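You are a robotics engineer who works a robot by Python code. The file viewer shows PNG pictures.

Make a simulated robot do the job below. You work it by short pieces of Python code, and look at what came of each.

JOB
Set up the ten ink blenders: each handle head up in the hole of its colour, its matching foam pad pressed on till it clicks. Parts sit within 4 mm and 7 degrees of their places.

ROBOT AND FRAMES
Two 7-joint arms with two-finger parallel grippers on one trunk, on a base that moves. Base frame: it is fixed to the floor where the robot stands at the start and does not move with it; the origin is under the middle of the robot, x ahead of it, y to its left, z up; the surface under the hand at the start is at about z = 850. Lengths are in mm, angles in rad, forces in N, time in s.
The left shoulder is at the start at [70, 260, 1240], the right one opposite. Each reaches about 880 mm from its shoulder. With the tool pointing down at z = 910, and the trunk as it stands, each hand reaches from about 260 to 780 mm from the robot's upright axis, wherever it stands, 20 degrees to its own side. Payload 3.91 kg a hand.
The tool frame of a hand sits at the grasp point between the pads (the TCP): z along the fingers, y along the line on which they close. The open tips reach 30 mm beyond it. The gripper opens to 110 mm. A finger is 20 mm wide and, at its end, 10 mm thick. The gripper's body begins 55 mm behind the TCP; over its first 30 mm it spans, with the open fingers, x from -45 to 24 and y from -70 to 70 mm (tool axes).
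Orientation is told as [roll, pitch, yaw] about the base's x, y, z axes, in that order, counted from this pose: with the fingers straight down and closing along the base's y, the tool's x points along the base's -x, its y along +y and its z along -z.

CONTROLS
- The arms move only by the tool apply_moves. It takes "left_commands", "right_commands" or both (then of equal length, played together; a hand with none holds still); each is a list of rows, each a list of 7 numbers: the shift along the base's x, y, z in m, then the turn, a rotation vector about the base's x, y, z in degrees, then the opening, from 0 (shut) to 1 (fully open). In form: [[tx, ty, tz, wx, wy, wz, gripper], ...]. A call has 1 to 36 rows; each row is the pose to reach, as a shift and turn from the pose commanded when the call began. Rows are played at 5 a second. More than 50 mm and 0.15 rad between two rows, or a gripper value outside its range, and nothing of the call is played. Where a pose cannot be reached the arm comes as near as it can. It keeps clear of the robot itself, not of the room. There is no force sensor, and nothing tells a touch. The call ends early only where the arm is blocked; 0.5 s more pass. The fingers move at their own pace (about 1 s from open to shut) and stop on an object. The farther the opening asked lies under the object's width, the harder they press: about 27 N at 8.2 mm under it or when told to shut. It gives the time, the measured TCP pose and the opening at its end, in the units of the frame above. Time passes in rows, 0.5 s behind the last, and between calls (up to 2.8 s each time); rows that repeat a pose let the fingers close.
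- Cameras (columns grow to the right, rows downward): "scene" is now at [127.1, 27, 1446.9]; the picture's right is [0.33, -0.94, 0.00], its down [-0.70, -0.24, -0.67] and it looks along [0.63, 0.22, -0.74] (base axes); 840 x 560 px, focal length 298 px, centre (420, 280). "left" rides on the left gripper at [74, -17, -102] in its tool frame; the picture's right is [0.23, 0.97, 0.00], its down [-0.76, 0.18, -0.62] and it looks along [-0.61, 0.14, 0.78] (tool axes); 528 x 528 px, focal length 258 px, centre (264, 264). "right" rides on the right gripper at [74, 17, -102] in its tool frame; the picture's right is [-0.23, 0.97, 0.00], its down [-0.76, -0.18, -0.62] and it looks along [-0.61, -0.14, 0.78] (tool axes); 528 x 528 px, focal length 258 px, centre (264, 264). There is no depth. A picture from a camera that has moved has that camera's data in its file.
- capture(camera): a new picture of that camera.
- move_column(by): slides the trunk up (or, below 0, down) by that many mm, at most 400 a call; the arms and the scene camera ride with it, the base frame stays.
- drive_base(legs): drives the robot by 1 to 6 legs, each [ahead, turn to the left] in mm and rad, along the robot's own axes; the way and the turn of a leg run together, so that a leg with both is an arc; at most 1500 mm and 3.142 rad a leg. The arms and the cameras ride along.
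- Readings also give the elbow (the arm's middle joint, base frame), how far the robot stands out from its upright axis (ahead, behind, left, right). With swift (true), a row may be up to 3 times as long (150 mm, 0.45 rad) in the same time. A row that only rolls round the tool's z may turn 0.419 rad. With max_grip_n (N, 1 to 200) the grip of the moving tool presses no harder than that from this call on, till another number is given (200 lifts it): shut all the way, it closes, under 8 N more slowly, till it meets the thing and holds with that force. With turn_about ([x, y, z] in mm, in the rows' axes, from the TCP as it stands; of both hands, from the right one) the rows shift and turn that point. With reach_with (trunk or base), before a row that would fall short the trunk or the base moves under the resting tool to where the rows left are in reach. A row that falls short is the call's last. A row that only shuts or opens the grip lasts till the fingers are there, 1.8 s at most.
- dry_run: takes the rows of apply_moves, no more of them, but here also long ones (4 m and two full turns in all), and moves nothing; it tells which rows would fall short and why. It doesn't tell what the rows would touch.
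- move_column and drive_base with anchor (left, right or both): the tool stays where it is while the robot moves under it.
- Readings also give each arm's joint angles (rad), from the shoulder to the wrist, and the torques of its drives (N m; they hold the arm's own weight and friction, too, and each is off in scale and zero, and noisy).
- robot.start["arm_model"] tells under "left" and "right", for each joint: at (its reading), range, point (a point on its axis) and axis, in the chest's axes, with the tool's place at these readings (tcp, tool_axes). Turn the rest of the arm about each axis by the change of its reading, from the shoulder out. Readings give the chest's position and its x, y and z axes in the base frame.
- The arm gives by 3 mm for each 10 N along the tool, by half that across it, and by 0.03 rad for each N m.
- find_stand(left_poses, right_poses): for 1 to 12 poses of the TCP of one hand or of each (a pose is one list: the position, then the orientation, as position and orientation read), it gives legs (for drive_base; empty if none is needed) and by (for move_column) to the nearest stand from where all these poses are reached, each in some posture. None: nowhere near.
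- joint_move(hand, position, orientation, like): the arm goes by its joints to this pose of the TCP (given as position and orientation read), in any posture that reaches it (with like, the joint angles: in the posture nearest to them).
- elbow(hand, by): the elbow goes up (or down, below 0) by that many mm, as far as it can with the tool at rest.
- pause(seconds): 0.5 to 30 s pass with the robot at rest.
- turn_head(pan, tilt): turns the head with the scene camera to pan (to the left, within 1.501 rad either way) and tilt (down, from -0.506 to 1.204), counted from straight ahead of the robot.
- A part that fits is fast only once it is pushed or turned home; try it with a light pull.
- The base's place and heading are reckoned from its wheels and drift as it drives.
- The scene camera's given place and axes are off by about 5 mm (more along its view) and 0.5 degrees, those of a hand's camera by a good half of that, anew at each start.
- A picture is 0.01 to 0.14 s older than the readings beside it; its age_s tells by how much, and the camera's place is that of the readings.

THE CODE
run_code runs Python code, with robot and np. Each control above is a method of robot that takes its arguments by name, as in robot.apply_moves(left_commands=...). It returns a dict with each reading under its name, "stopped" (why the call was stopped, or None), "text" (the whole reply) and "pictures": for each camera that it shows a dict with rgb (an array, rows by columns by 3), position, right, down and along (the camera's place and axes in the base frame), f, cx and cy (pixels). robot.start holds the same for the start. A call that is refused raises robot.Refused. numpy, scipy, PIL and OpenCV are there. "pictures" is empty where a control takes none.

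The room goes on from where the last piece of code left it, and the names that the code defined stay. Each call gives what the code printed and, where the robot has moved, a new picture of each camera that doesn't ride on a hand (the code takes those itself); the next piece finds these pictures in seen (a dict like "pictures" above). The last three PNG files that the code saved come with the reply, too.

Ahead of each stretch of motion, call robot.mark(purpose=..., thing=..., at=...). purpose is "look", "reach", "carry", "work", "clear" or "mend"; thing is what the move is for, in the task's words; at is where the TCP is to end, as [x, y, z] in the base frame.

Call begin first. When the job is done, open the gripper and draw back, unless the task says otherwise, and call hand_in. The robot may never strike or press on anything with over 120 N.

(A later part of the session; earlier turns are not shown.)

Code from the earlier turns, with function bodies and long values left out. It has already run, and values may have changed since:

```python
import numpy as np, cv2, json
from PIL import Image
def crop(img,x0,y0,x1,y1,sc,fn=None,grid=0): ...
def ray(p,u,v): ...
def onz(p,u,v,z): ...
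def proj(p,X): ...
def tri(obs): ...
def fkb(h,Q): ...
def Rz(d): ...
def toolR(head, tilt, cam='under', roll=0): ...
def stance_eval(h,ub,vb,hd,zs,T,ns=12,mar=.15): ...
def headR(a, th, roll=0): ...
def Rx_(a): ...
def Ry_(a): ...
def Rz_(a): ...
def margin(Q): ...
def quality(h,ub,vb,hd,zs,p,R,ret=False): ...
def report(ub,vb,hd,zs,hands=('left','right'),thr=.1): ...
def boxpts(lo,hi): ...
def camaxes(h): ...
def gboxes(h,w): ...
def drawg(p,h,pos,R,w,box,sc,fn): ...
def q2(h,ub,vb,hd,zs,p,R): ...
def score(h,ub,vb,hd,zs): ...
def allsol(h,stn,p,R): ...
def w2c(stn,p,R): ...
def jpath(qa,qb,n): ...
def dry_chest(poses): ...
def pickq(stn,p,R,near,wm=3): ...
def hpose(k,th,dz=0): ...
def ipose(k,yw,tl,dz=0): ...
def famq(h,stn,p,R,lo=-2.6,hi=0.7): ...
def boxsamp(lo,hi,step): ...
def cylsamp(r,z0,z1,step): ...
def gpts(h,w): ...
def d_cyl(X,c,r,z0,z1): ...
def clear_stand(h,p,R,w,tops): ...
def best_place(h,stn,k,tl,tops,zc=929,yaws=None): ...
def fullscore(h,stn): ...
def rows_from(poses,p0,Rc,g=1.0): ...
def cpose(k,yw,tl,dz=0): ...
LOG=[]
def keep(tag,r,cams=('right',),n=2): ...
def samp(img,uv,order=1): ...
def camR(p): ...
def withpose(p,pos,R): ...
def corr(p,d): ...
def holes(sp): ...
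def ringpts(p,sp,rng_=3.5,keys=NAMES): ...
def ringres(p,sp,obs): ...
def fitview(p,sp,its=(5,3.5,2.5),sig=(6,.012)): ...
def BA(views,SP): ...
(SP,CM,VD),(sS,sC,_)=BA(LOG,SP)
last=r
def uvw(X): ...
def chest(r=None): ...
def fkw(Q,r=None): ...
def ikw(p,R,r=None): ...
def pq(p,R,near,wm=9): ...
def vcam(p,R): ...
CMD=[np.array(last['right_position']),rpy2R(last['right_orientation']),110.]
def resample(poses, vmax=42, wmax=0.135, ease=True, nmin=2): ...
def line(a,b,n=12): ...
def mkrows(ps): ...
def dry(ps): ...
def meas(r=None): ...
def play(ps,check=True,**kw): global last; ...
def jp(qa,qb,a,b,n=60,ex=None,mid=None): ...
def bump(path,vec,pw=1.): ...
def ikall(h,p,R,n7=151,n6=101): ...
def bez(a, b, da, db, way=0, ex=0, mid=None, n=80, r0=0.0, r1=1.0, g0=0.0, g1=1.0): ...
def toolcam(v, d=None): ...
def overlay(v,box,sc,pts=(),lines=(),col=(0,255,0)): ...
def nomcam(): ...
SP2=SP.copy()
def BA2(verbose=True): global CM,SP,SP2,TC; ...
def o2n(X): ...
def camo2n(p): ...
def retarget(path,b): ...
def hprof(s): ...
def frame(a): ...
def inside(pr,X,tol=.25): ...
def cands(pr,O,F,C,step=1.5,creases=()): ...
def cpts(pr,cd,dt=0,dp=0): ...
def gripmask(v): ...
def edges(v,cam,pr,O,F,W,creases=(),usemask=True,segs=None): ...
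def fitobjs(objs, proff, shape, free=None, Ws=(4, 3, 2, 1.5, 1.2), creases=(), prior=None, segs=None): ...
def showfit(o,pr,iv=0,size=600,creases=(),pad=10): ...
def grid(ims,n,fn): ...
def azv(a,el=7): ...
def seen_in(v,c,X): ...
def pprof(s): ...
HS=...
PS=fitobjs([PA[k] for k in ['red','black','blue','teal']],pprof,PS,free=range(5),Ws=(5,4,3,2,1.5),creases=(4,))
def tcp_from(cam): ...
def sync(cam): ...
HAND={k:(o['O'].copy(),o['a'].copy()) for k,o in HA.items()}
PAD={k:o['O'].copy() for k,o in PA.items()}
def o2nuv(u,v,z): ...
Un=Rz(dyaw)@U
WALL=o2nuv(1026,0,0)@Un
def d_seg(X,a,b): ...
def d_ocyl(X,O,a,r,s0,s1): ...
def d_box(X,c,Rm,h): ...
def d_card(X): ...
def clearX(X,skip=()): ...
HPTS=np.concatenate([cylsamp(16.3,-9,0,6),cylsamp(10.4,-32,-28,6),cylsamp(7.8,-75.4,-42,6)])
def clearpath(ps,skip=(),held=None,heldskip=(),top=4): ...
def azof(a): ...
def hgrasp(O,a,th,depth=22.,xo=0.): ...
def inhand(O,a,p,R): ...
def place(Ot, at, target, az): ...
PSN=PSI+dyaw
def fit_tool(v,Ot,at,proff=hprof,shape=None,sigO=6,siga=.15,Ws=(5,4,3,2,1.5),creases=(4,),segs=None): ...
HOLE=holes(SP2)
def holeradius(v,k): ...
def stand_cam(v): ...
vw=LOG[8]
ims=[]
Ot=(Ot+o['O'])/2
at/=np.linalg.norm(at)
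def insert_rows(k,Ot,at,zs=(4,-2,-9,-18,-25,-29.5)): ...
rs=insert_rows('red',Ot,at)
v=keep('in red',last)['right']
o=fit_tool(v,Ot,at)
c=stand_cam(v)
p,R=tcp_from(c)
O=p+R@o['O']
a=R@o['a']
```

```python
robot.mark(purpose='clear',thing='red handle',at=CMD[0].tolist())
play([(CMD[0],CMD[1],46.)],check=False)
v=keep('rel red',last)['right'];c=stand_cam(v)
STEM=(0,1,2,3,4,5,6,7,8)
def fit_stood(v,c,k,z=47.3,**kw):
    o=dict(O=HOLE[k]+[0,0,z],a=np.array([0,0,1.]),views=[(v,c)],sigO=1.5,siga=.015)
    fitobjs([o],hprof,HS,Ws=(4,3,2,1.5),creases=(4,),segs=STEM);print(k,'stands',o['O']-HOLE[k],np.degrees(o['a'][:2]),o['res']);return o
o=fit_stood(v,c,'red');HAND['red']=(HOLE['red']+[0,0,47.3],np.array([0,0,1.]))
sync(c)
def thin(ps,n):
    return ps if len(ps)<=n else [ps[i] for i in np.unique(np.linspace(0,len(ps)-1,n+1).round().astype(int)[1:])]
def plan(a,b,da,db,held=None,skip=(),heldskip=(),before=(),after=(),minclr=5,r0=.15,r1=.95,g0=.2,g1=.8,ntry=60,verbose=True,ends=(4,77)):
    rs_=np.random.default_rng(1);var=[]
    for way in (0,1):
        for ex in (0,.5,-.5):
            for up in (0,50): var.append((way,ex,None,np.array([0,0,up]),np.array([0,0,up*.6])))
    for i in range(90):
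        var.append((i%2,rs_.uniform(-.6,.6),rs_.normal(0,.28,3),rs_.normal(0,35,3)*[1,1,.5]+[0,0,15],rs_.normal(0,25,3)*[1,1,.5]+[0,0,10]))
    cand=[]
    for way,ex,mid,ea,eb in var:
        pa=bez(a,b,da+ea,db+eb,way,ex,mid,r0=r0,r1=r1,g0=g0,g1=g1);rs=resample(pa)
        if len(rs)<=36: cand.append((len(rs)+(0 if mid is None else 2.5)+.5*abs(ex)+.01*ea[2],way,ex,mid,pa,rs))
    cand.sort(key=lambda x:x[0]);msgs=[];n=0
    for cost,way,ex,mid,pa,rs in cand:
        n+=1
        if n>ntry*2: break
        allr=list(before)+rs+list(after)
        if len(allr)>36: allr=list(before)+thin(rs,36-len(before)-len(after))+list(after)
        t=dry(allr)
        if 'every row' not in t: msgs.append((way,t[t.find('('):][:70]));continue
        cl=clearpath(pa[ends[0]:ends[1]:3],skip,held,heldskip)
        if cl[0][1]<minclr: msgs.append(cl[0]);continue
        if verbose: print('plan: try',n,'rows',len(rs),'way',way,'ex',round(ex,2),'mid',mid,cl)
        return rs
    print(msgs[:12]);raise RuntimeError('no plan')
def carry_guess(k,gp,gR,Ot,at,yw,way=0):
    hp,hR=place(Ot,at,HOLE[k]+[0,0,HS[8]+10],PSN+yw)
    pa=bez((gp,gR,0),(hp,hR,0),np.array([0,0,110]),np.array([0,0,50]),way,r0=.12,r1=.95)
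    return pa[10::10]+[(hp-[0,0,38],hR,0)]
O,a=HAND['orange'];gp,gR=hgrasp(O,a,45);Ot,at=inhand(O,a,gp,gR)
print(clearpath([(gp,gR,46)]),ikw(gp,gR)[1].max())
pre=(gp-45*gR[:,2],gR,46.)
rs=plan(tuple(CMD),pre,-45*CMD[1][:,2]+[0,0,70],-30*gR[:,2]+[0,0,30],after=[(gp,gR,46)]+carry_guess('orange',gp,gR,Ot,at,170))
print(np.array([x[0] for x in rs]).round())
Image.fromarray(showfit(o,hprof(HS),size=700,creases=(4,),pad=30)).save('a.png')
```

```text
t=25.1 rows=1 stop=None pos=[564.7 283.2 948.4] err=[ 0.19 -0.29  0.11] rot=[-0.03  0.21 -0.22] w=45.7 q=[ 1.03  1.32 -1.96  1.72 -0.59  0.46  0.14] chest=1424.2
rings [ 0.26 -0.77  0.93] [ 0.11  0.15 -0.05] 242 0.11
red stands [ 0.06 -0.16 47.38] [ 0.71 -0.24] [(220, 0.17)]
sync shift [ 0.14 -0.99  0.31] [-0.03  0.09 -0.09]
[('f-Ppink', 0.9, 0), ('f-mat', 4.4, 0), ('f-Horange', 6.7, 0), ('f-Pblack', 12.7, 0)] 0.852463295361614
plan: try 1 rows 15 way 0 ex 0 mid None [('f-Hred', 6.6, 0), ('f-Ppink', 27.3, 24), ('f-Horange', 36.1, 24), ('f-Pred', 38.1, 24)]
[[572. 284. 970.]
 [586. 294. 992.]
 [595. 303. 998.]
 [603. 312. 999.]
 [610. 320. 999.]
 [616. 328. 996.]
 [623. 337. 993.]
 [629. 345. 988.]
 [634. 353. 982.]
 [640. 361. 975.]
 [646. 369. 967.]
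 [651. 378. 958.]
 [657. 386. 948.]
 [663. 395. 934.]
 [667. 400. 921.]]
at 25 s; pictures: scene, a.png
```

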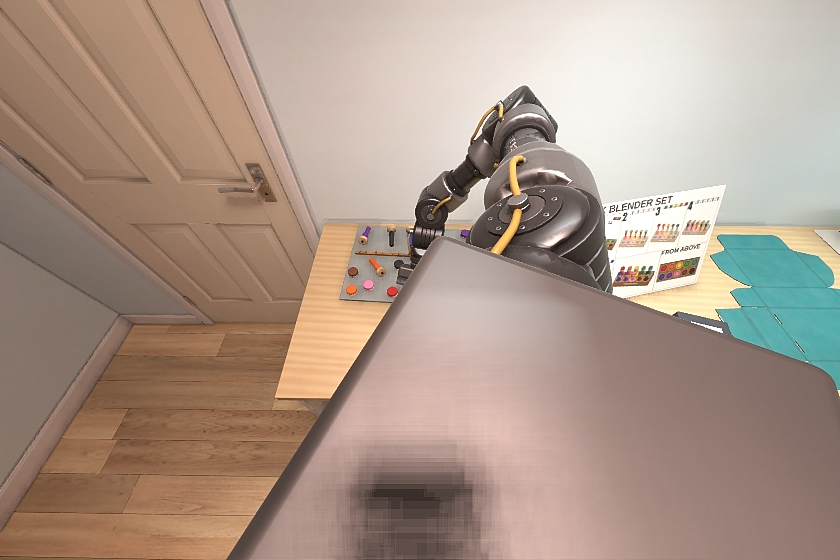

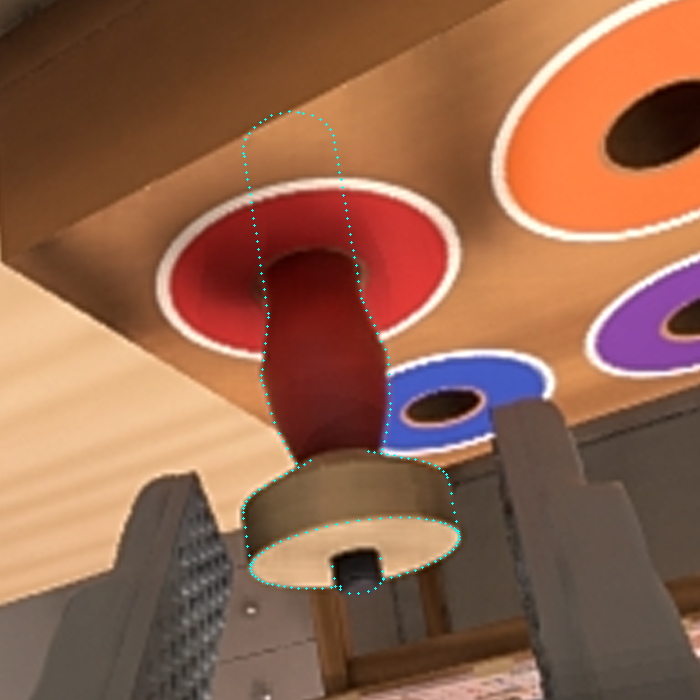

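```python
for th in (45,40,36,32):
    gp,gR=hgrasp(O,a,th);print(th,clearpath(line((gp-45*gR[:,2],gR,42),(gp,gR,42),6)))
def reach_handle(k,th,w=44.,yw=170,stand_off=45,lift=70,cway=0,**kw):
    O,a=HAND[k];gp,gR=hgrasp(O,a,th);Ot,at=inhand(O,a,gp,gR);pre=(gp-stand_off*gR[:,2],gR,w)
    rs=plan(tuple(CMD),pre,-45*CMD[1][:,2]+[0,0,lift],-30*gR[:,2]+[0,0,30],after=[(gp,gR,w)]+(carry_guess(k,gp,gR,Ot,at,yw,cway) if yw is not None else []),**kw)
    robot.mark(purpose='reach',thing=k+' handle',at=gp.tolist());play(rs)
def locate_handle(k,near=(),nearH=()):
    v=keep('pre '+k,last)['right'];c=corr(v,CM['right']);O,a=HAND[k]
    o=dict(O=O.copy(),a=a.copy(),views=[(v,c)],sigO=np.array([6,6,1.]),siga=np.array([.1,.1,.006]))
    fitobjs([o],hprof,HS,Ws=(6,5,4,3,2,1.5),creases=(4,))
    print(k,o['O'],'moved',o['O']-O,'az',round(azof(o['a']),1),'el',round(np.degrees(np.arcsin(o['a'][2])),1),o['res'])
    sh=o['O']-O;HAND[k]=(o['O'].copy(),o['a'].copy());ims=[showfit(o,hprof(HS),size=600,creases=(4,),pad=25)]
    for j in near:
        q=dict(O=PAD[j]+sh,a=np.array([0,0,1.]),views=[(v,c)],sigO=np.array([3,3,.5]),siga=.002)
        try:
            fitobjs([q],pprof,PS,Ws=(4,3,2),creases=(4,),segs=(1,2,3,4));print('pad',j,q['O']-PAD[j],q['res'])
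        except Exception as e: print('pad',j,'not seen')
    ims.append(np.array(crop(v['rgb'],64,0,464,400,1.5)));grid(ims,2,'a.png');sync(c);return v
reach_handle('orange',36,42.)
v=locate_handle('orange',('pink',))
```

```text
45 [('f-Ppink', 2.8, 6), ('f-mat', 4.4, 6), ('f-Horange', 4.7, 6), ('f-Pblack', 14.4, 6)]
40 [('f-Ppink', 3.1, 6), ('f-mat', 4.5, 6), ('f-Horange', 4.7, 6), ('f-Pblack', 14.5, 6)]
36 [('f-Ppink', 3.8, 6), ('f-Horange', 4.7, 6), ('f-mat', 4.7, 6), ('f-Pblack', 14.6, 6)]
32 [('f-Ppink', 4.6, 6), ('f-Horange', 4.7, 6), ('f-mat', 5.0, 6), ('f-Pblack', 14.8, 6)]
plan: try 1 rows 14 way 0 ex 0 mid None [('f-Hred', 6.7, 0), ('f-Ppink', 31.8, 24), ('f-Horange', 34.7, 24), ('f-Pblack', 42.2, 24)]
t=28.5 rows=14 stop=None pos=[671.2 406.7 927.4] err=[-0.52  0.65 -0.9 ] rot=[-0.19 -0.02  0.2 ] w=42.7 q=[ 0.98  1.2  -1.98  1.86 -0.12 -0.91 -0.93] chest=1424.2
orange [695.17 433.87 873.53] moved [ 1.25  1.   -1.17] az -129.4 el 7.1 [(298, 0.16)]
pad pink [-0.16  1.56 -0.93] [(48, 0.09)]
sync shift [ 0.27  1.04 -0.28] [-0.2   0.01  0.19]
at 28 s; pictures: scene, a.png
```

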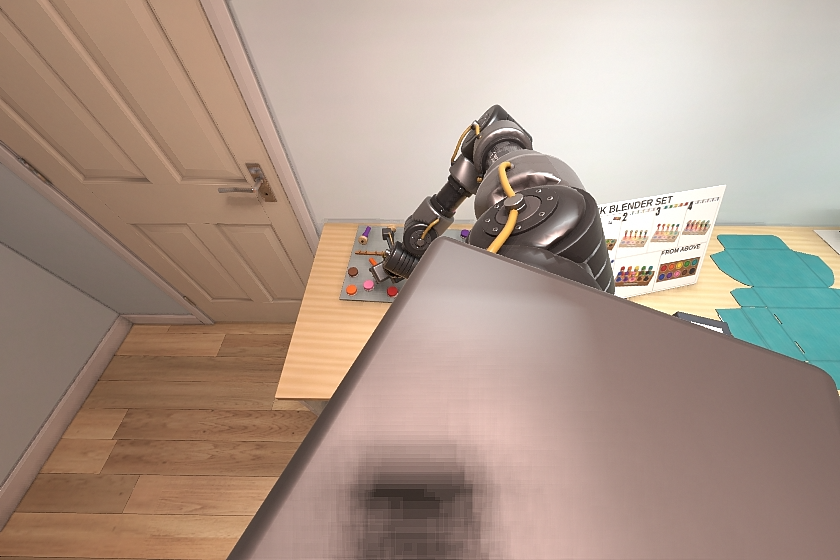

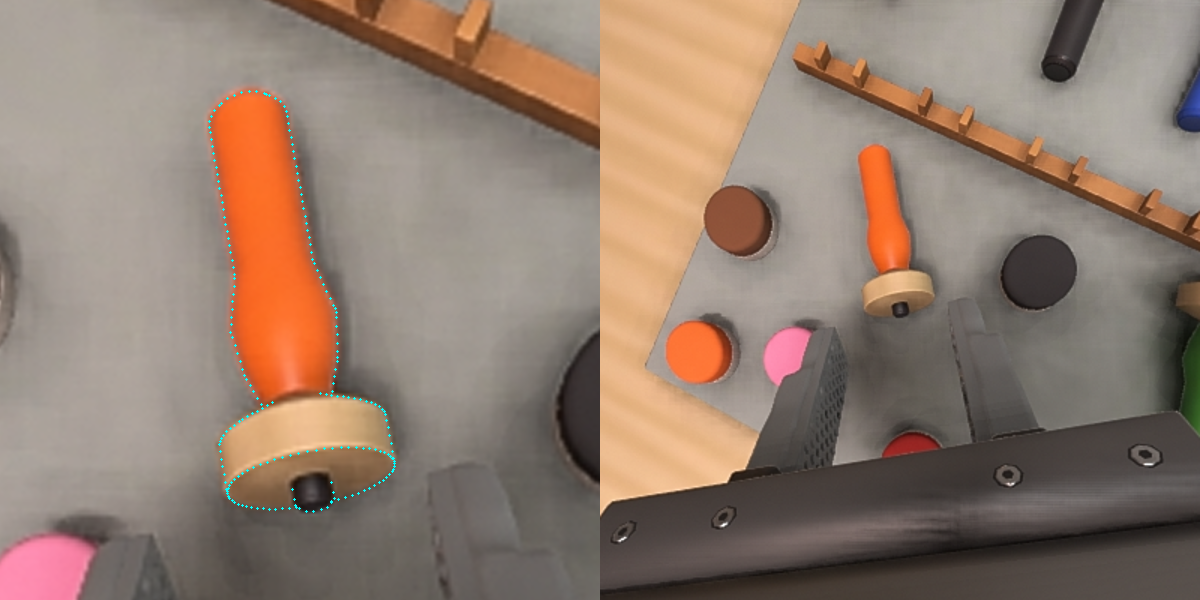

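```python
def grasp_handle(k,th,w=44.,depth=22.,xo=0.,minc=2.5):
    O,a=HAND[k];gp,gR=hgrasp(O,a,th,depth,xo);Ot,at=inhand(O,a,gp,gR)
    ln=line(tuple(CMD),(gp,gR,w),20);rs=[ln[i] for i in (5,12,18,20)]
    cl=clearpath(ln[::2],skip=GSKIP);print('approach',cl)
    if cl[0][1]<minc: raise RuntimeError('tight')
    robot.mark(purpose='reach',thing=k+' handle',at=gp.tolist());play(rs+[(gp,gR,0.)])
    v=keep('held '+k,last)['right'];o=fit_tool(v,Ot,at,Ws=(6,5,4,3,2,1.5))
    if not 29<last['right_grip_width']<33 or np.linalg.norm(o['O']-Ot)>4 or o['res'][0][1]>.3:
        Image.fromarray(showfit(o,hprof(HS),size=700,creases=(4,),pad=30)).save('a.png');raise RuntimeError('check grasp')
    del HAND[k];return o['O'].copy(),o['a'].copy()
GSKIP=()
def carry_handle(k,Ot,at,yws=(170,155,185),lift=110,**kw):
    held=HPTS@frame(at).T+Ot
    for yw in yws:
        hp,hR=place(Ot,at,HOLE[k]+[0,0,HS[8]+10],PSN+yw)
        cl=clearpath(line((hp,hR,44),(hp-[0,0,39.5],hR,44),4))
        if cl[0][1]<4: print(yw,cl);continue
        try: rs=plan(tuple(CMD),(hp,hR,0.),np.array([0,0,lift]),np.array([0,0,50]),held,after=[(hp-[0,0,40],hR,0)],r0=.12,minclr=7,**kw)
        except RuntimeError: continue
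        print('yaw',yw,'end clearance',cl)
        robot.mark(purpose='carry',thing=k+' handle',at=(hp-[0,0,39]).tolist());play(rs);return
    raise RuntimeError('no carry')
def hover_handle(k,Ot,at):
    v=keep('hover '+k,last)['right'];o=fit_tool(v,Ot,at);c=stand_cam(v);p,R=tcp_from(c)
    for nm,oo in [('mat',(Ot,at)),('hover',(o['O'],o['a']))]:
        O=p+R@oo[0];a=R@oo[1];print(nm,'head',O-HOLE[k],'tail',O-a*HS[8]-HOLE[k],'tilt',np.degrees(a[:2]))
    grid([showfit(o,hprof(HS),size=600,creases=(4,),pad=25),np.array(crop(v['rgb'],64,0,464,400,1.5))],2,'a.png');sync(c)
    dif=np.linalg.norm((o['O']-o['a']*HS[8])-(Ot-at*HS[8]));print('tail differs',round(dif,2))
    if dif<1.5: a=at+o['a'];return (Ot+o['O'])/2,a/np.linalg.norm(a),dif
    return o['O'],o['a'],dif
def insert_handle(k,Ot,at,w=44.):
    rs=insert_rows(k,Ot,at,(4,-2,-9,-18,-25,-29.2));print(clearpath(rs))
    robot.mark(purpose='carry',thing=k+' handle',at=rs[-1][0].tolist());play(rs)
    v=keep('in '+k,last)['right'];c=stand_cam(v);o=fit_stood(v,c,k);p,R=tcp_from(c)
    print('tcp-cmd',p-CMD[0],'head by hand',p+R@Ot-HOLE[k])
    Image.fromarray(showfit(o,hprof(HS),size=600,creases=(4,),pad=25)).save('b.png')
    e=o['O']-HOLE[k]-[0,0,47.3];e2=p+R@Ot-o['O']
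    if np.abs(e).max()>2 or np.abs(e2).max()>2 or o['res'][0][1]>.35: raise RuntimeError('check insertion')
    robot.mark(purpose='clear',thing=k+' handle',at=CMD[0].tolist());play([(CMD[0],CMD[1],w)],check=False)
    HAND[k]=(HOLE[k]+[0,0,47.3],np.array([0,0,1.]));sync(c)
Ot,at=grasp_handle('orange',36,42.)
carry_handle('orange',Ot,at)
Ot,at,dif=hover_handle('orange',Ot,at)
```

```text
approach [('f-mat', 3.6, 10), ('f-Ppink', 3.8, 10), ('f-Horange', 4.5, 8), ('f-Pblack', 13.3, 10)]
t=30.1 rows=5 stop=None pos=[690.1 428.8 890.3] err=[ 0.23  1.39 -0.46] rot=[0.35 0.01 0.1 ] w=30.8 q=[ 0.97  1.11 -2.02  1.68 -0.07 -0.81 -0.91] chest=1420.7
in tool: O [-2.53 -0.27 18.3 ] a [-0.7235, -0.0061, -0.6903] angle 46.35 [(218, 0.14)]
plan: try 1 rows 14 way 0 ex 0 mid None [('held-rail', 14.6, 0), ('held-mat', 15.6, 0), ('held-stand', 16.8, 24), ('f-Ppink', 17.7, 0)]
yaw 170 end clearance [('f-Hred', 8.9, 4), ('f-stand', 28.5, 4), ('b-Hbrown', 60.3, 4), ('f-mat', 61.2, 4)]
t=33.4 rows=14 stop=None pos=[579.5 228.9 986.4] err=[-0.59 -0.08  0.51] rot=[-0.23 -0.36  0.2 ] w=30.8 q=[ 1.    1.45 -1.88  1.77 -0.76  0.59 -0.07] chest=1420.8
in tool: O [-1.59 -0.13 16.89] a [-0.7125, -0.0042, -0.7017] angle 45.44 [(228, 0.18)]
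rings [-0.88  0.85 -0.68] [0.03 0.05 0.01] 342 0.08
mat head [-0.15 -0.36 85.75] tail [ 0.29 -0.7  10.39] tilt [-0.33  0.26]
hover head [ 1.53 -0.32 86.06] tail [ 0.77 -0.64 10.7 ] tilt [0.58 0.25]
sync shift [-0.22 -0.25  0.47] [-0.26 -0.33  0.24]
tail differs 0.57
at 33 s; pictures: scene, a.png
```

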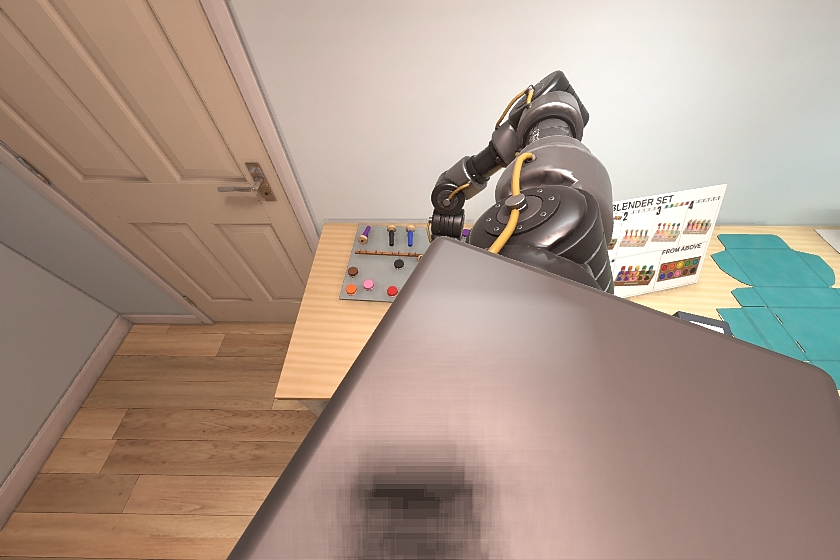

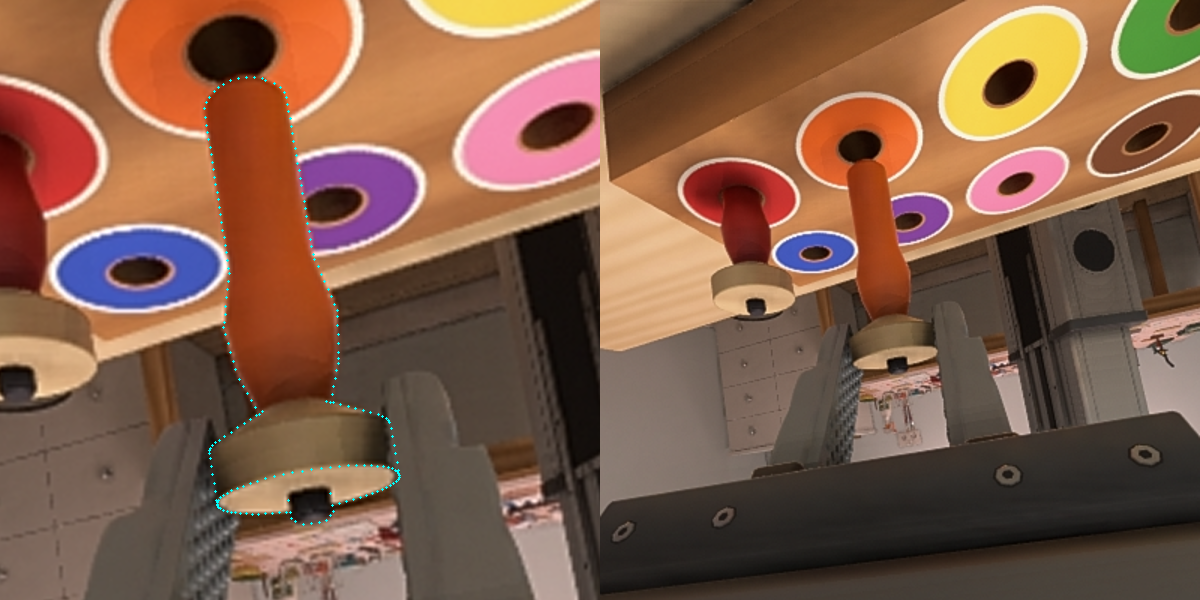

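```python
insert_handle('orange',Ot,at)
def armclear(p,R):
    Q,m=ikw(p,R);Q=Q[(m>.05)&(Q[:,2]<0)]
    if not len(Q): return None
    pts=fkw(Q)[2];out=[]
    for x in pts:
        X=np.concatenate([x[5]+(x[4]-x[5])*np.linspace(0,1,4)[:,None],x[4]+(x[3]-x[4])*np.linspace(0,1,8)[:,None]])
        out.append((d_card(X).min()-48,(WALL-X@Un).min()-48))
    out=np.array(out);return 'card',out[:,0].min().round(),out[:,0].max().round(),'wall',out[:,1].min().round(),'margin',m.max().round(2)
for k in ['yellow','teal','pink']:
  O,a=HAND[k]
  for th in (42,36,30,25,20):
    gp,gR=hgrasp(O,a,th);print(k,th,clearpath(line((gp-45*gR[:,2],gR,44),(gp,gR,44),6)),armclear(gp,gR),armclear(gp-45*gR[:,2],gR))
```

```text
[('f-Hred', 28.5, 5), ('f-stand', 28.8, 5), ('f-mat', 61.5, 5), ('b-Hbrown', 62.1, 5)]
t=34.9 rows=6 stop=None pos=[577.8 229.7 948.4] err=[-1.35  0.62  1.74] rot=[ 0.35 -0.07 -0.27] w=30.8 q=[ 1.04  1.37 -2.05  1.69 -0.61  0.6  -0.06] chest=1417.0
rings [-0.85  1.2   0.92] [0.02 0.1  0.01] 341 0.12
orange stands [-1.76  0.07 47.47] [ 0.1 -0.4] [(143, 0.17)]
tcp-cmd [-1.33 -0.05  1.5 ] head by hand [-1.31  0.06 47.62]
t=35.5 rows=1 stop=None pos=[578.3 229.  946.4] err=[-0.85 -0.08 -0.26] rot=[ 0.29 -0.19 -0.19] w=43.9 q=[ 1.03  1.37 -2.05  1.68 -0.61  0.6  -0.06] chest=1416.9
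sync shift [-1.33 -0.05  1.5 ] [ 0.34 -0.12 -0.19]
yellow 42 [('b-card', -11.5, 1), ('f-mat', 4.4, 6), ('f-Hyellow', 5.7, 6), ('b-Hpink', 16.2, 6)] ('card', np.float64(-24.0), np.float64(-2.0), 'wall', np.float64(184.0), 'margin', np.float64(0.64)) ('card', np.float64(-35.0), np.float64(-12.0), 'wall', np.float64(210.0), 'margin', np.float64(0.54))
yellow 36 [('b-card', -6.4, 0), ('f-mat', 4.7, 6), ('f-Hyellow', 5.7, 6), ('b-Hpink', 22.6, 6)] ('card', np.float64(-22.0), np.float64(4.0), 'wall', np.float64(169.0), 'margin', np.float64(0.73)) ('card', np.float64(-26.0), np.float64(-8.0), 'wall', np.float64(192.0), 'margin', np.float64(0.61))
yellow 30 [('f-mat', 5.1, 6), ('f-Hyellow', 5.7, 6), ('b-card', 9.2, 0), ('b-Hpink', 29.2, 6)] ('card', np.float64(-21.0), np.float64(15.0), 'wall', np.float64(153.0), 'margin', np.float64(0.83)) ('card', np.float64(-32.0), np.float64(0.0), 'wall', np.float64(172.0), 'margin', np.float64(0.72))
yellow 25 [('f-mat', 5.6, 6), ('f-Hyellow', 5.7, 6), ('b-card', 26.4, 0), ('b-Hpink', 34.7, 6)] ('card', np.float64(-16.0), np.float64(32.0), 'wall', np.float64(138.0), 'margin', np.float64(0.93)) ('card', np.float64(-32.0), np.float64(16.0), 'wall', np.float64(155.0), 'margin', np.float64(0.84))
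yellow 20 [('f-Hyellow', 5.7, 6), ('f-mat', 6.1, 6), ('f-rail', 37.4, 6), ('b-Hpink', 40.3, 6)] ('card', np.float64(-6.0), np.float64(51.0), 'wall', np.float64(124.0), 'margin', np.float64(0.94)) ('card', np.float64(-20.0), np.float64(39.0), 'wall', np.float64(137.0), 'margin', np.float64(0.52))
teal 42 [('f-mat', 4.5, 6), ('f-Hteal', 5.7, 6), ('b-stand', 11.5, 6), ('b-Hbrown', 16.3, 6)] ('card', np.float64(238.0), np.float64(312.0), 'wall', np.float64(230.0), 'margin', np.float64(0.39)) ('card', np.float64(278.0), np.float64(312.0), 'wall', np.float64(225.0), 'margin', np.float64(0.41))
teal 36 [('f-mat', 4.8, 6), ('f-Hteal', 5.7, 6), ('b-stand', 20.3, 6), ('b-Hbrown', 25.3, 6)] ('card', np.float64(194.0), np.float64(294.0), 'wall', np.float64(224.0), 'margin', np.float64(0.44)) ('card', np.float64(231.0), np.float64(287.0), 'wall', np.float64(220.0), 'margin', np.float64(0.45))
teal 30 [('f-mat', 5.2, 6), ('f-Hteal', 5.7, 6), ('f-stand', 26.5, 6), ('b-stand', 28.6, 6)] ('card', np.float64(158.0), np.float64(255.0), 'wall', np.float64(224.0), 'margin', np.float64(0.51)) ('card', np.float64(187.0), np.float64(253.0), 'wall', np.float64(220.0), 'margin', np.float64(0.49))
teal 25 [('f-mat', 5.7, 6), ('f-Hteal', 5.7, 6), ('f-stand', 26.6, 5), ('f-Hpink', 32.8, 6)] ('card', np.float64(138.0), np.float64(222.0), 'wall', np.float64(228.0), 'margin', np.float64(0.54)) ('card', np.float64(154.0), np.float64(219.0), 'wall', np.float64(225.0), 'margin', np.float64(0.5))
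teal 20 [('f-Hteal', 5.7, 6), ('f-mat', 6.2, 6), ('f-stand', 26.7, 5), ('f-Hpink', 32.9, 6)] ('card', np.float64(129.0), np.float64(209.0), 'wall', np.float64(229.0), 'margin', np.float64(0.62)) ('card', np.float64(129.0), np.float64(190.0), 'wall', np.float64(233.0), 'margin', np.float64(0.48))
pink 42 [('b-wall', -12.2, 0), ('f-rail', -3.9, 5), ('f-mat', 4.5, 6), ('f-Hpink', 5.7, 6)] None None
pink 36 [('f-rail', -3.3, 6), ('f-mat', 4.8, 6), ('f-Hpink', 5.7, 6), ('b-wall', 7.3, 0)] None None
pink 30 [('f-rail', -2.9, 5), ('f-mat', 5.2, 6), ('f-Hpink', 5.7, 6), ('b-wall', 28.8, 0)] ('card', np.float64(65.0), np.float64(104.0), 'wall', np.float64(59.0), 'margin', np.float64(0.32)) ('card', np.float64(74.0), np.float64(125.0), 'wall', np.float64(38.0), 'margin', np.float64(0.31))
pink 25 [('f-rail', -3.3, 5), ('f-mat', 5.7, 6), ('f-Hpink', 5.7, 6), ('b-Hyellow', 39.3, 6)] ('card', np.float64(49.0), np.float64(101.0), 'wall', np.float64(73.0), 'margin', np.float64(0.49)) ('card', np.float64(54.0), np.float64(119.0), 'wall', np.float64(56.0), 'margin', np.float64(0.48))
pink 20 [('f-rail', -3.6, 5), ('f-Hpink', 5.7, 6), ('f-mat', 6.2, 6), ('b-Hyellow', 47.0, 6)] ('card', np.float64(51.0), np.float64(99.0), 'wall', np.float64(73.0), 'margin', np.float64(0.55)) ('card', np.float64(58.0), np.float64(114.0), 'wall', np.float64(55.0), 'margin', np.float64(0.52))
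at 36 s; pictures: scene, b.png
```

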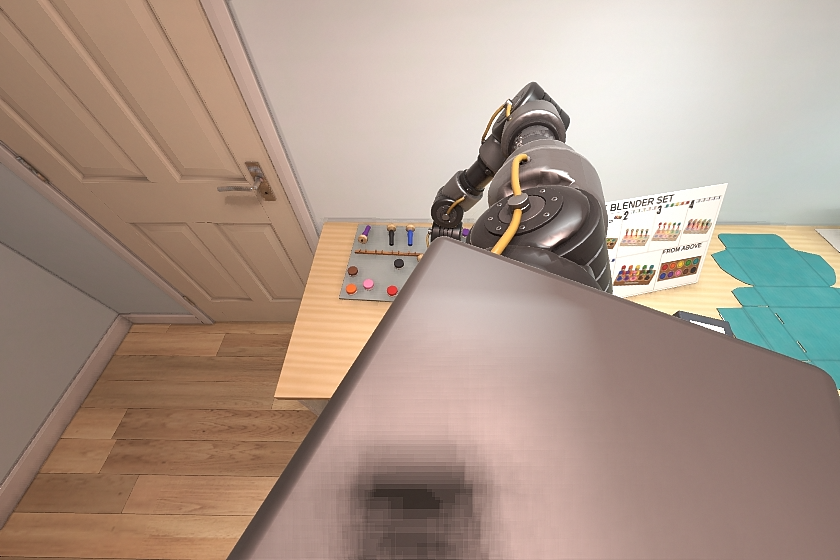

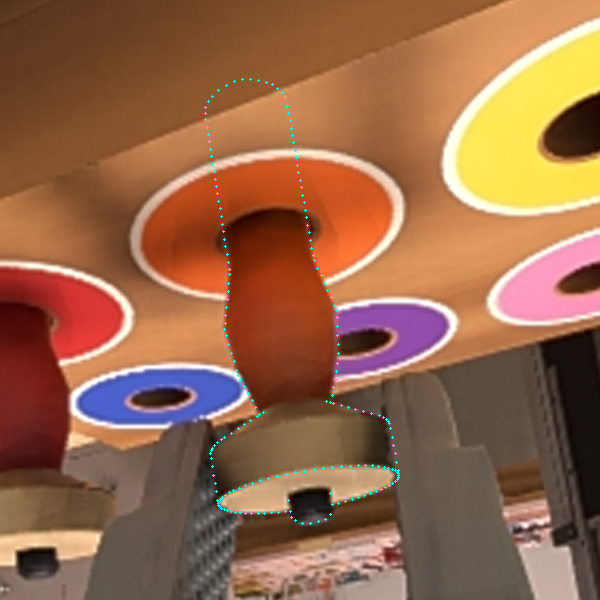

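```python
Sa,La,Ra,Sb,Lb,Rb_=[p['c'] for p in LOG[:6]]
TR,e=tri([(Sb,290+1390/3.5,200+50/3.5),(Sa,580+930/6,140+82/6)]);print('top right',uvw(TR),e)
FR=onz(Sb,290+1326/3.5,200+381/3.5,854);FL=onz(Rb_,150+307/3.5,100+513/3.5,854);BL=onz(Rb_,150+461/3.5,100+650/3.5,854)
print(uvw(FR),uvw(FL),uvw(BL),'top left',uvw(TR+FL-FR))
# top corner on the mid-plane of the tent
o_,d_=ray(Sb,290+1390/3.5,200+50/3.5);n_=(BL-FL)/np.linalg.norm(BL-FL);TR2=o_+d_*((FR+(BL-FL)/2-o_)@n_)/(d_@n_);print(uvw(TR2),uvw(TR2+FL-FR))
CARD=[o2n(FL),o2n(BL),o2n(TR2+FL-FR)]
a=np.array(crop(Sb['rgb'],480,190,720,340,5))
for X in (FL,BL,TR2+FL-FR,TR2,FR): cv2.circle(a,tuple(((proj(Sb,X)-[480,190])*5).astype(int)),4,(255,0,0),-1)
Image.fromarray(a).save('a.png')
O,a=HAND['yellow']
for th in (24,20,17):
    gp,gR=hgrasp(O,a,th);Q,m=ikw(gp-30*gR[:,2],gR);k=(m>.15)&(Q[:,2]<0);Q=Q[k];pts=fkw(Q)[2];i=np.argsort(pts[:,3,2]);print(th)
    for j in i[::max(1,len(i)//9)]:
        x=pts[j];X=np.concatenate([x[5]+(x[4]-x[5])*np.linspace(0,1,4)[:,None],x[4]+(x[3]-x[4])*np.linspace(0,1,8)[:,None]])
        print('  ',Q[j],'elbow',x[3].round(),'card',(d_card(X).min()-48).round())
```

```text
top right [ 919. -719. 1112.] [array([0.1, 0. ]), array([-0.2, -0. ])]
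[ 772. -752.  854.] [ 677. -343.  854.] [ 857. -300.  854.] top left [ 823. -311. 1112.]
[ 843. -650. 1162.] [ 748. -241. 1162.]
24
   [ 2.56  2.41 -1.94  0.97 -1.11 -0.45 -2.52] elbow [ 614.  -76. 1190.] card -39.0
   [ 2.53  2.4  -1.99  0.98 -1.08 -0.4  -2.48] elbow [ 616.  -81. 1197.] card -36.0
   [ 2.47  2.38 -2.06  1.   -1.04 -0.32 -2.4 ] elbow [ 620.  -88. 1208.] card -31.0
   [ 2.44  2.36 -2.11  1.01 -1.01 -0.28 -2.36] elbow [ 623.  -92. 1215.] card -28.0
   [ 2.38  2.34 -2.18  1.03 -0.96 -0.21 -2.28] elbow [ 628.  -98. 1228.] card -23.0
   [ 2.34  2.32 -2.23  1.04 -0.92 -0.16 -2.23] elbow [ 631. -101. 1237.] card -21.0
   [ 2.3   2.29 -2.29  1.06 -0.86 -0.11 -2.16] elbow [ 636. -104. 1247.] card -18.0
   [ 2.24  2.26 -2.36  1.08 -0.79 -0.05 -2.08] elbow [ 642. -107. 1261.] card -14.0
   [ 0.37  1.49 -2.28  1.12  0.65  0.04 -0.72] elbow [ 739.   40. 1358.] card -4.0
   [-0.23  1.51 -1.58  1.13  0.57  0.08 -0.8 ] elbow [ 737.   26. 1363.] card -6.0
   [-0.85  1.49 -0.85  1.15  0.49  0.11 -0.88] elbow [ 734.   13. 1366.] card -8.0
20
   [ 2.71  2.42 -1.76  0.88 -1.2  -0.72 -2.68] elbow [ 620.  -45. 1175.] card -42.0
   [ 2.66  2.4  -1.85  0.89 -1.19 -0.63 -2.6 ] elbow [ 624.  -54. 1185.] card -36.0
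   [ 2.6   2.37 -1.94  0.91 -1.16 -0.53 -2.52] elbow [ 627.  -63. 1196.] card -30.0
   [ 2.55  2.35 -2.01  0.92 -1.13 -0.44 -2.45] elbow [ 631.  -70. 1206.] card -25.0
   [ 2.49  2.33 -2.09  0.94 -1.09 -0.36 -2.38] elbow [ 635.  -76. 1216.] card -21.0
   [ 2.44  2.3  -2.17  0.96 -1.05 -0.28 -2.3 ] elbow [ 640.  -82. 1228.] card -16.0
   [ 2.38  2.27 -2.24  0.98 -0.99 -0.2  -2.22] elbow [ 645.  -87. 1241.] card -12.0
   [ 2.32  2.23 -2.33  1.01 -0.92 -0.12 -2.13] elbow [ 651.  -91. 1255.] card -8.0
   [ 2.25  2.2  -2.41  1.04 -0.85 -0.05 -2.04] elbow [ 657.  -93. 1270.] card -5.0
   [-0.49  1.52 -1.23  1.13  0.44  0.17 -0.84] elbow [ 738.   26. 1370.] card 9.0
17
   [ 2.82  2.41 -1.65  0.83 -1.22 -0.92 -2.79] elbow [ 626.  -23. 1168.] card -50.0
   [ 2.75  2.39 -1.75  0.83 -1.22 -0.8  -2.69] elbow [ 630.  -35. 1179.] card -40.0
   [ 2.69  2.36 -1.85  0.84 -1.21 -0.68 -2.6 ] elbow [ 634.  -45. 1190.] card -31.0
   [ 2.63  2.34 -1.94  0.85 -1.19 -0.58 -2.52] elbow [ 638.  -53. 1201.] card -23.0
   [ 2.57  2.31 -2.03  0.87 -1.16 -0.48 -2.44] elbow [ 642.  -60. 1212.] card -16.0
   [ 2.5   2.28 -2.14  0.9  -1.12 -0.36 -2.34] elbow [ 648.  -67. 1226.] card -8.0
   [ 2.43  2.24 -2.24  0.93 -1.06 -0.25 -2.24] elbow [ 654.  -74. 1241.] card 0.0
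   [ 2.37  2.21 -2.33  0.95 -1.   -0.16 -2.15] elbow [ 659.  -77. 1254.] card 6.0
   [ 0.6   1.52 -2.39  1.1   0.46  0.2  -0.76] elbow [ 741.   44. 1370.] card 22.0
   [-1.    1.51 -0.6   1.13  0.28  0.24 -0.91] elbow [ 737.   20. 1374.] card 20.0
at 36 s; pictures: a.png
```

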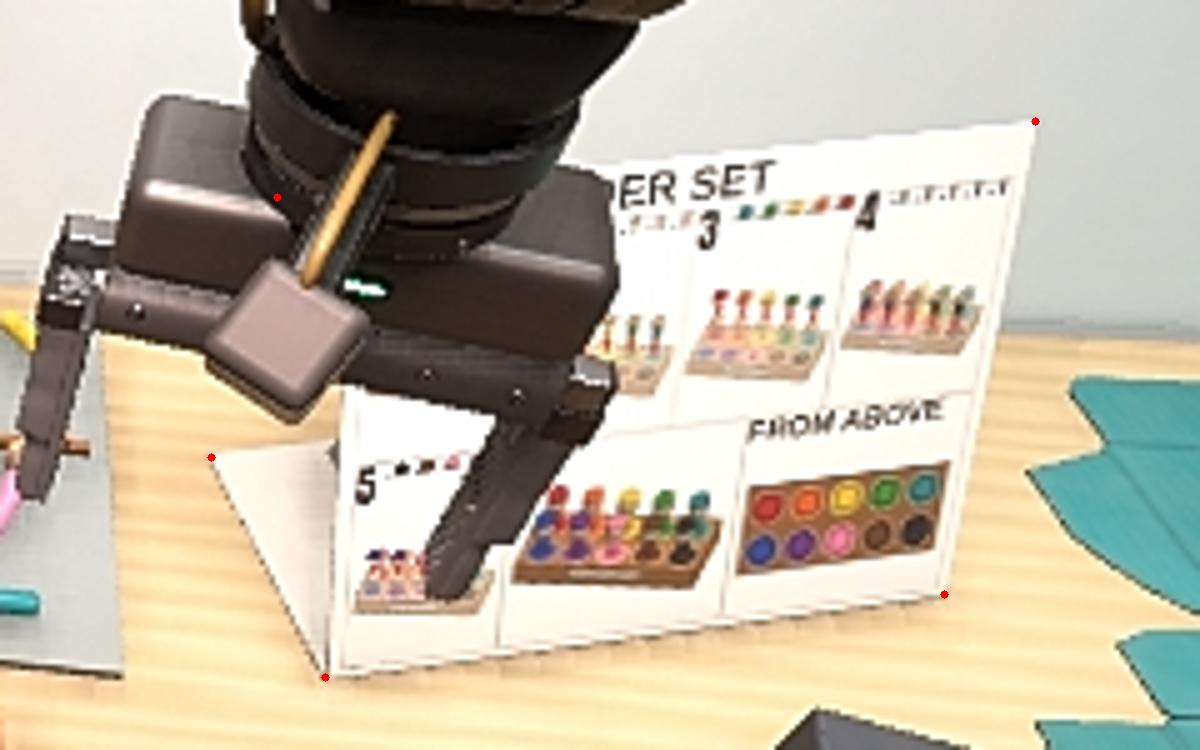

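```python
TL=TR+FL-FR;CARD=[o2n(FL),o2n(BL),o2n(TL+[0,0,6])]
a=np.array(crop(Sb['rgb'],480,190,720,340,5))
for P_,Q_ in ((FL,TL),(TL,TR),(TL,BL)): cv2.line(a,tuple(((proj(Sb,P_)-[480,190])*5).astype(int)),tuple(((proj(Sb,Q_)-[480,190])*5).astype(int)),(255,0,0),1)
b=np.array(crop(Rb_['rgb'],120,220,320,345,6))
for P_,Q_ in ((FL,TL),(TL,BL)): cv2.line(b,tuple(((proj(Rb_,P_)-[120,220])*6).astype(int)),tuple(((proj(Rb_,Q_)-[120,220])*6).astype(int)),(255,0,0),1)
Image.fromarray(np.vstack([a,b])).save('a.png')
A_,B_,C_=CARD;e_=o2n(FR)-o2n(FL)
from scipy.spatial import cKDTree
pts_=[A_+(B_-A_)*i+(C_-A_)*j+e_*t for i in np.linspace(0,1,25) for j in np.linspace(0,1,50) if i+j<=1.001 for t in np.linspace(0,.5,22)]
CT=cKDTree(pts_)
def d_card(X): return CT.query(X)[0]
O,a=HAND['yellow']
for th in (24,20,17,14):
    gp,gR=hgrasp(O,a,th)
    for so in (0,35):
        Q,m=ikw(gp-so*gR[:,2],gR);k=(m>.15)&(Q[:,2]<0)&(Q[:,1]<1.9);Q=Q[k];pts=fkw(Q)[2];i=np.argsort(pts[:,3,2]);s=[]
        for j in i[::max(1,len(i)//6)]:
            x=pts[j];X=np.concatenate([x[5]+(x[4]-x[5])*np.linspace(0,1,4)[:,None],x[4]+(x[3]-x[4])*np.linspace(0,1,8)[:,None]])
            s.append((int(x[3,2]),int(d_card(X).min())))
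        print(th,so,s,clearpath([(gp-so*gR[:,2],gR,44)],('mat','Hyellow'),top=2))
    Ot_,at_=inhand(O,a,gp,gR)
    for yw in (140,155,170,185,200):
        hp,hR=place(Ot_,at_,HOLE['yellow']+[0,0,47],PSN+yw);m=ikw(hp,hR)[1];print('    ',yw,clearpath([(hp,hR,44)],top=3),m.max().round(2) if len(m) else None)
```

```text
24 0 [(1321, 57), (1325, 58), (1328, 66), (1330, 66), (1332, 60), (1333, 61), (1334, 64), (1335, 63)] [('b-card', 16.8, 0), ('b-Hpink', 35.8, 0)]
24 35 [(1362, 56), (1364, 56), (1365, 56), (1368, 57), (1369, 57), (1370, 57), (1371, 57)] [('b-card', 13.5, 0), ('f-rail', 40.0, 0)]
     140 [('f-Horange', 11.8, 0), ('b-Hteal', 24.6, 0), ('f-stand', 29.7, 0)] 0.94
     155 [('f-Horange', 7.6, 0), ('f-stand', 29.7, 0), ('b-Hteal', 34.6, 0)] 1.01
     170 [('f-Horange', 8.6, 0), ('f-stand', 29.7, 0), ('b-Hbrown', 32.6, 0)] 0.72
     185 [('f-Horange', 5.2, 0), ('b-Hbrown', 21.9, 0), ('f-stand', 29.7, 0)] 0.49
     200 [('f-Horange', 0.2, 0), ('f-stand', 29.7, 0), ('b-Hbrown', 33.4, 0)] 0.33
20 0 [(1321, 77), (1326, 77), (1330, 68), (1334, 69), (1336, 75), (1337, 74), (1338, 72)] [('b-card', 28.2, 0), ('f-rail', 37.4, 0)]
20 35 [(1371, 67), (1373, 67), (1375, 67), (1375, 67)] [('b-card', 22.9, 0), ('f-rail', 41.8, 0)]
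     140 [('f-Horange', 12.1, 0), ('b-Hteal', 14.2, 0), ('f-stand', 29.8, 0)] 1.01
     155 [('f-Horange', 7.8, 0), ('b-Hteal', 25.7, 0), ('f-stand', 29.8, 0)] 0.96
     170 [('f-Horange', 8.6, 0), ('b-Hbrown', 24.3, 0), ('f-stand', 29.8, 0)] 0.66
     185 [('f-Horange', 5.0, 0), ('b-Hbrown', 10.1, 0), ('f-stand', 29.8, 0)] 0.45
     200 [('f-Horange', 0.1, 0), ('b-Hbrown', 24.1, 0), ('f-stand', 29.8, 0)] 0.28
17 0 [(1318, 86), (1327, 86), (1330, 76), (1334, 77), (1336, 84), (1338, 82), (1339, 80)] [('b-card', 35.8, 0), ('f-rail', 38.0, 0)]
17 35 [(1376, 77), (1377, 77)] [('b-card', 32.8, 0), ('f-rail', 43.1, 0)]
     140 [('b-Hteal', 6.3, 0), ('f-Horange', 12.4, 0), ('f-stand', 30.0, 0)] 0.97
     155 [('f-Horange', 8.0, 0), ('b-Hteal', 19.3, 0), ('f-stand', 30.0, 0)] 0.89
     170 [('f-Horange', 8.6, 0), ('b-Hbrown', 19.7, 0), ('f-stand', 30.0, 0)] 0.65
     185 [('b-Hbrown', 2.9, 0), ('f-Horange', 4.9, 0), ('b-Pteal', 29.6, 0)] 0.41
     200 [('f-Horange', 0.1, 0), ('b-Hbrown', 18.8, 0), ('b-Hgreen', 27.9, 0)] 0.25
14 0 [(1313, 96), (1324, 96), (1331, 95), (1333, 86), (1336, 87), (1338, 88), (1339, 91)] [('b-wall', 33.7, 0), ('f-rail', 38.7, 0)]
14 35 [(1378, 88), (1379, 88), (1379, 88)] [('b-wall', 41.1, 0), ('b-card', 42.4, 0)]
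     140 [('b-Hteal', -1.8, 0), ('f-Horange', 12.7, 0), ('b-mat', 24.8, 0)] 0.9
     155 [('f-Horange', 8.3, 0), ('b-Hteal', 13.9, 0), ('b-mat', 24.8, 0)] 0.82
     170 [('f-Horange', 8.6, 0), ('b-Hbrown', 16.9, 0), ('b-mat', 24.8, 0)] 0.6
     185 [('b-Hbrown', -0.9, 0), ('f-Horange', 5.0, 0), ('b-Pteal', 23.7, 0)] 0.36
     200 [('f-Horange', 0.1, 0), ('b-Hbrown', 16.2, 0), ('b-Pteal', 23.1, 0)] 0.21
at 36 s; pictures: a.png
```

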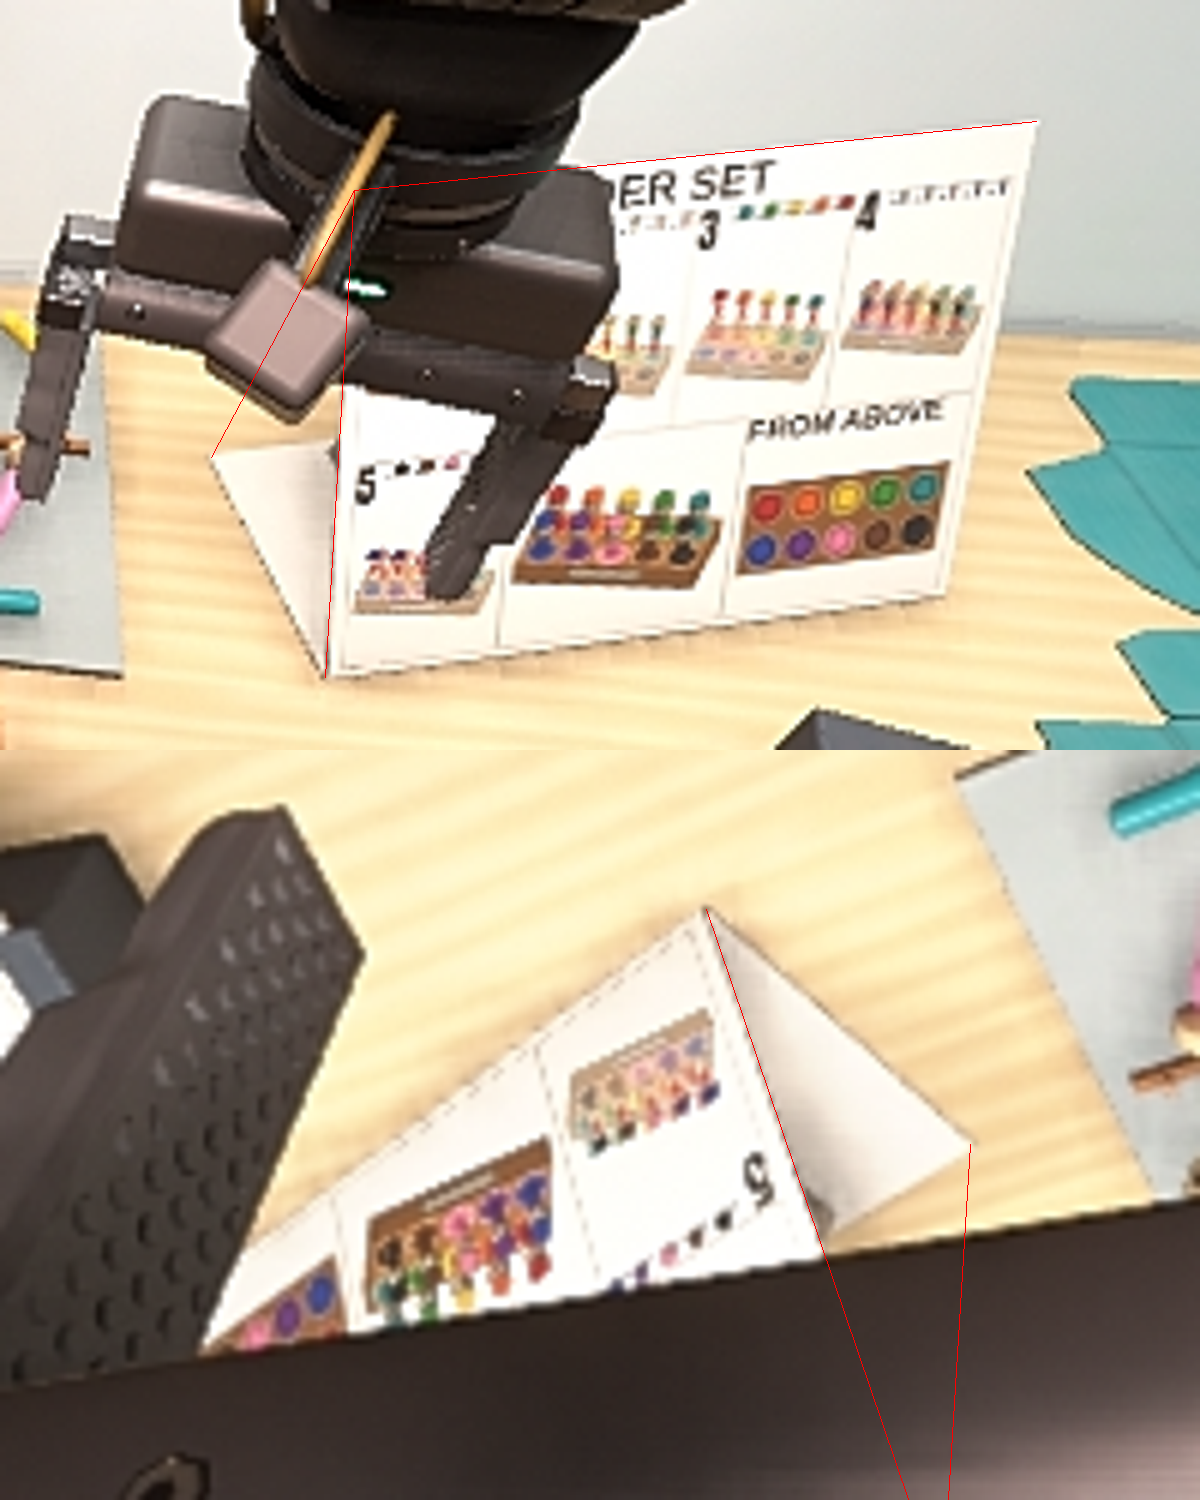

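```python
def armpath(rs):
    out=[]
    for p,R,w in rs:
        Q,m=ikw(p,R);Q=Q[(m>.1)&(Q[:,2]<-.5)&(Q[:,1]<1.9)]
        if not len(Q): out.append(None);continue
        pts=fkw(Q)[2];X=np.concatenate([pts[:,5]+(pts[:,4]-pts[:,5])*t for t in (0,.5,1)]+[pts[:,4]+(pts[:,3]-pts[:,4])*t for t in (.2,.4,.7,1)])
        out.append((int(d_card(X).min()),int((WALL-X@Un).min()),int(X[:,2].min())))
    return out
def armok(rs,c=70,w=75):
    ap=[x for x in armpath(rs) if x];m=np.min(ap,0);print('arm: card, wall, lowest',m);return m[0]>=c and m[1]>=w and m[2]>985
def reach_handle(k,th,w=44.,yw=170,stand_off=45,lift=70,cway=0,db=None,**kw):
    O,a=HAND[k];gp,gR=hgrasp(O,a,th);Ot,at=inhand(O,a,gp,gR);pre=(gp-stand_off*gR[:,2],gR,w)
    rs=plan(tuple(CMD),pre,-45*CMD[1][:,2]+[0,0,lift],-30*gR[:,2]+[0,0,30] if db is None else db,after=[(gp,gR,w)]+(carry_guess(k,gp,gR,Ot,at,yw,cway) if yw is not None else []),**kw)
    if not armok(rs): raise RuntimeError('arm')
    robot.mark(purpose='reach',thing=k+' handle',at=gp.tolist());play(rs)
def armnow():
    x=fkw(np.array(last['right_joint angles']))[2][0];X=np.concatenate([x[5]+(x[4]-x[5])*np.linspace(0,1,4)[:,None],x[4]+(x[3]-x[4])*np.linspace(0,1,8)[:,None]])
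    print('arm now: card',d_card(X).min().round(),'wall',(WALL-X@Un).min().round())
reach_handle('yellow',17,44.,167,stand_off=38,db=np.array([-20,45,40.]))
armnow();v=locate_handle('yellow',('green',))
```

```text
plan: try 4 rows 13 way 0 ex 0 mid None [('f-Horange', 6.6, 0), ('f-Hred', 14.3, 0), ('f-Hyellow', 25.0, 24), ('b-card', 36.7, 24)]
arm: card, wall, lowest [  78  172 1101]
t=38.9 rows=13 stop=None pos=[926.1  38.2 929. ] err=[ 1.01  0.06 -2.45] rot=[-0.15  0.15 -0.09] w=43.9 q=[ 0.78  1.51 -2.58  1.11  0.47  0.19 -0.75] chest=1420.6
arm now: card 76.0 wall 171.0
yellow [935.63  44.43 875.14] moved [ 1.35 -2.87  0.49] az -133.0 el 7.5 [(234, 0.1)]
pad green [-0.63 -3.2   2.18] [(103, 0.18)]
sync shift [ 1.62 -0.67 -2.43] [-0.26  0.01  0.  ]
at 39 s; pictures: scene, a.png
```

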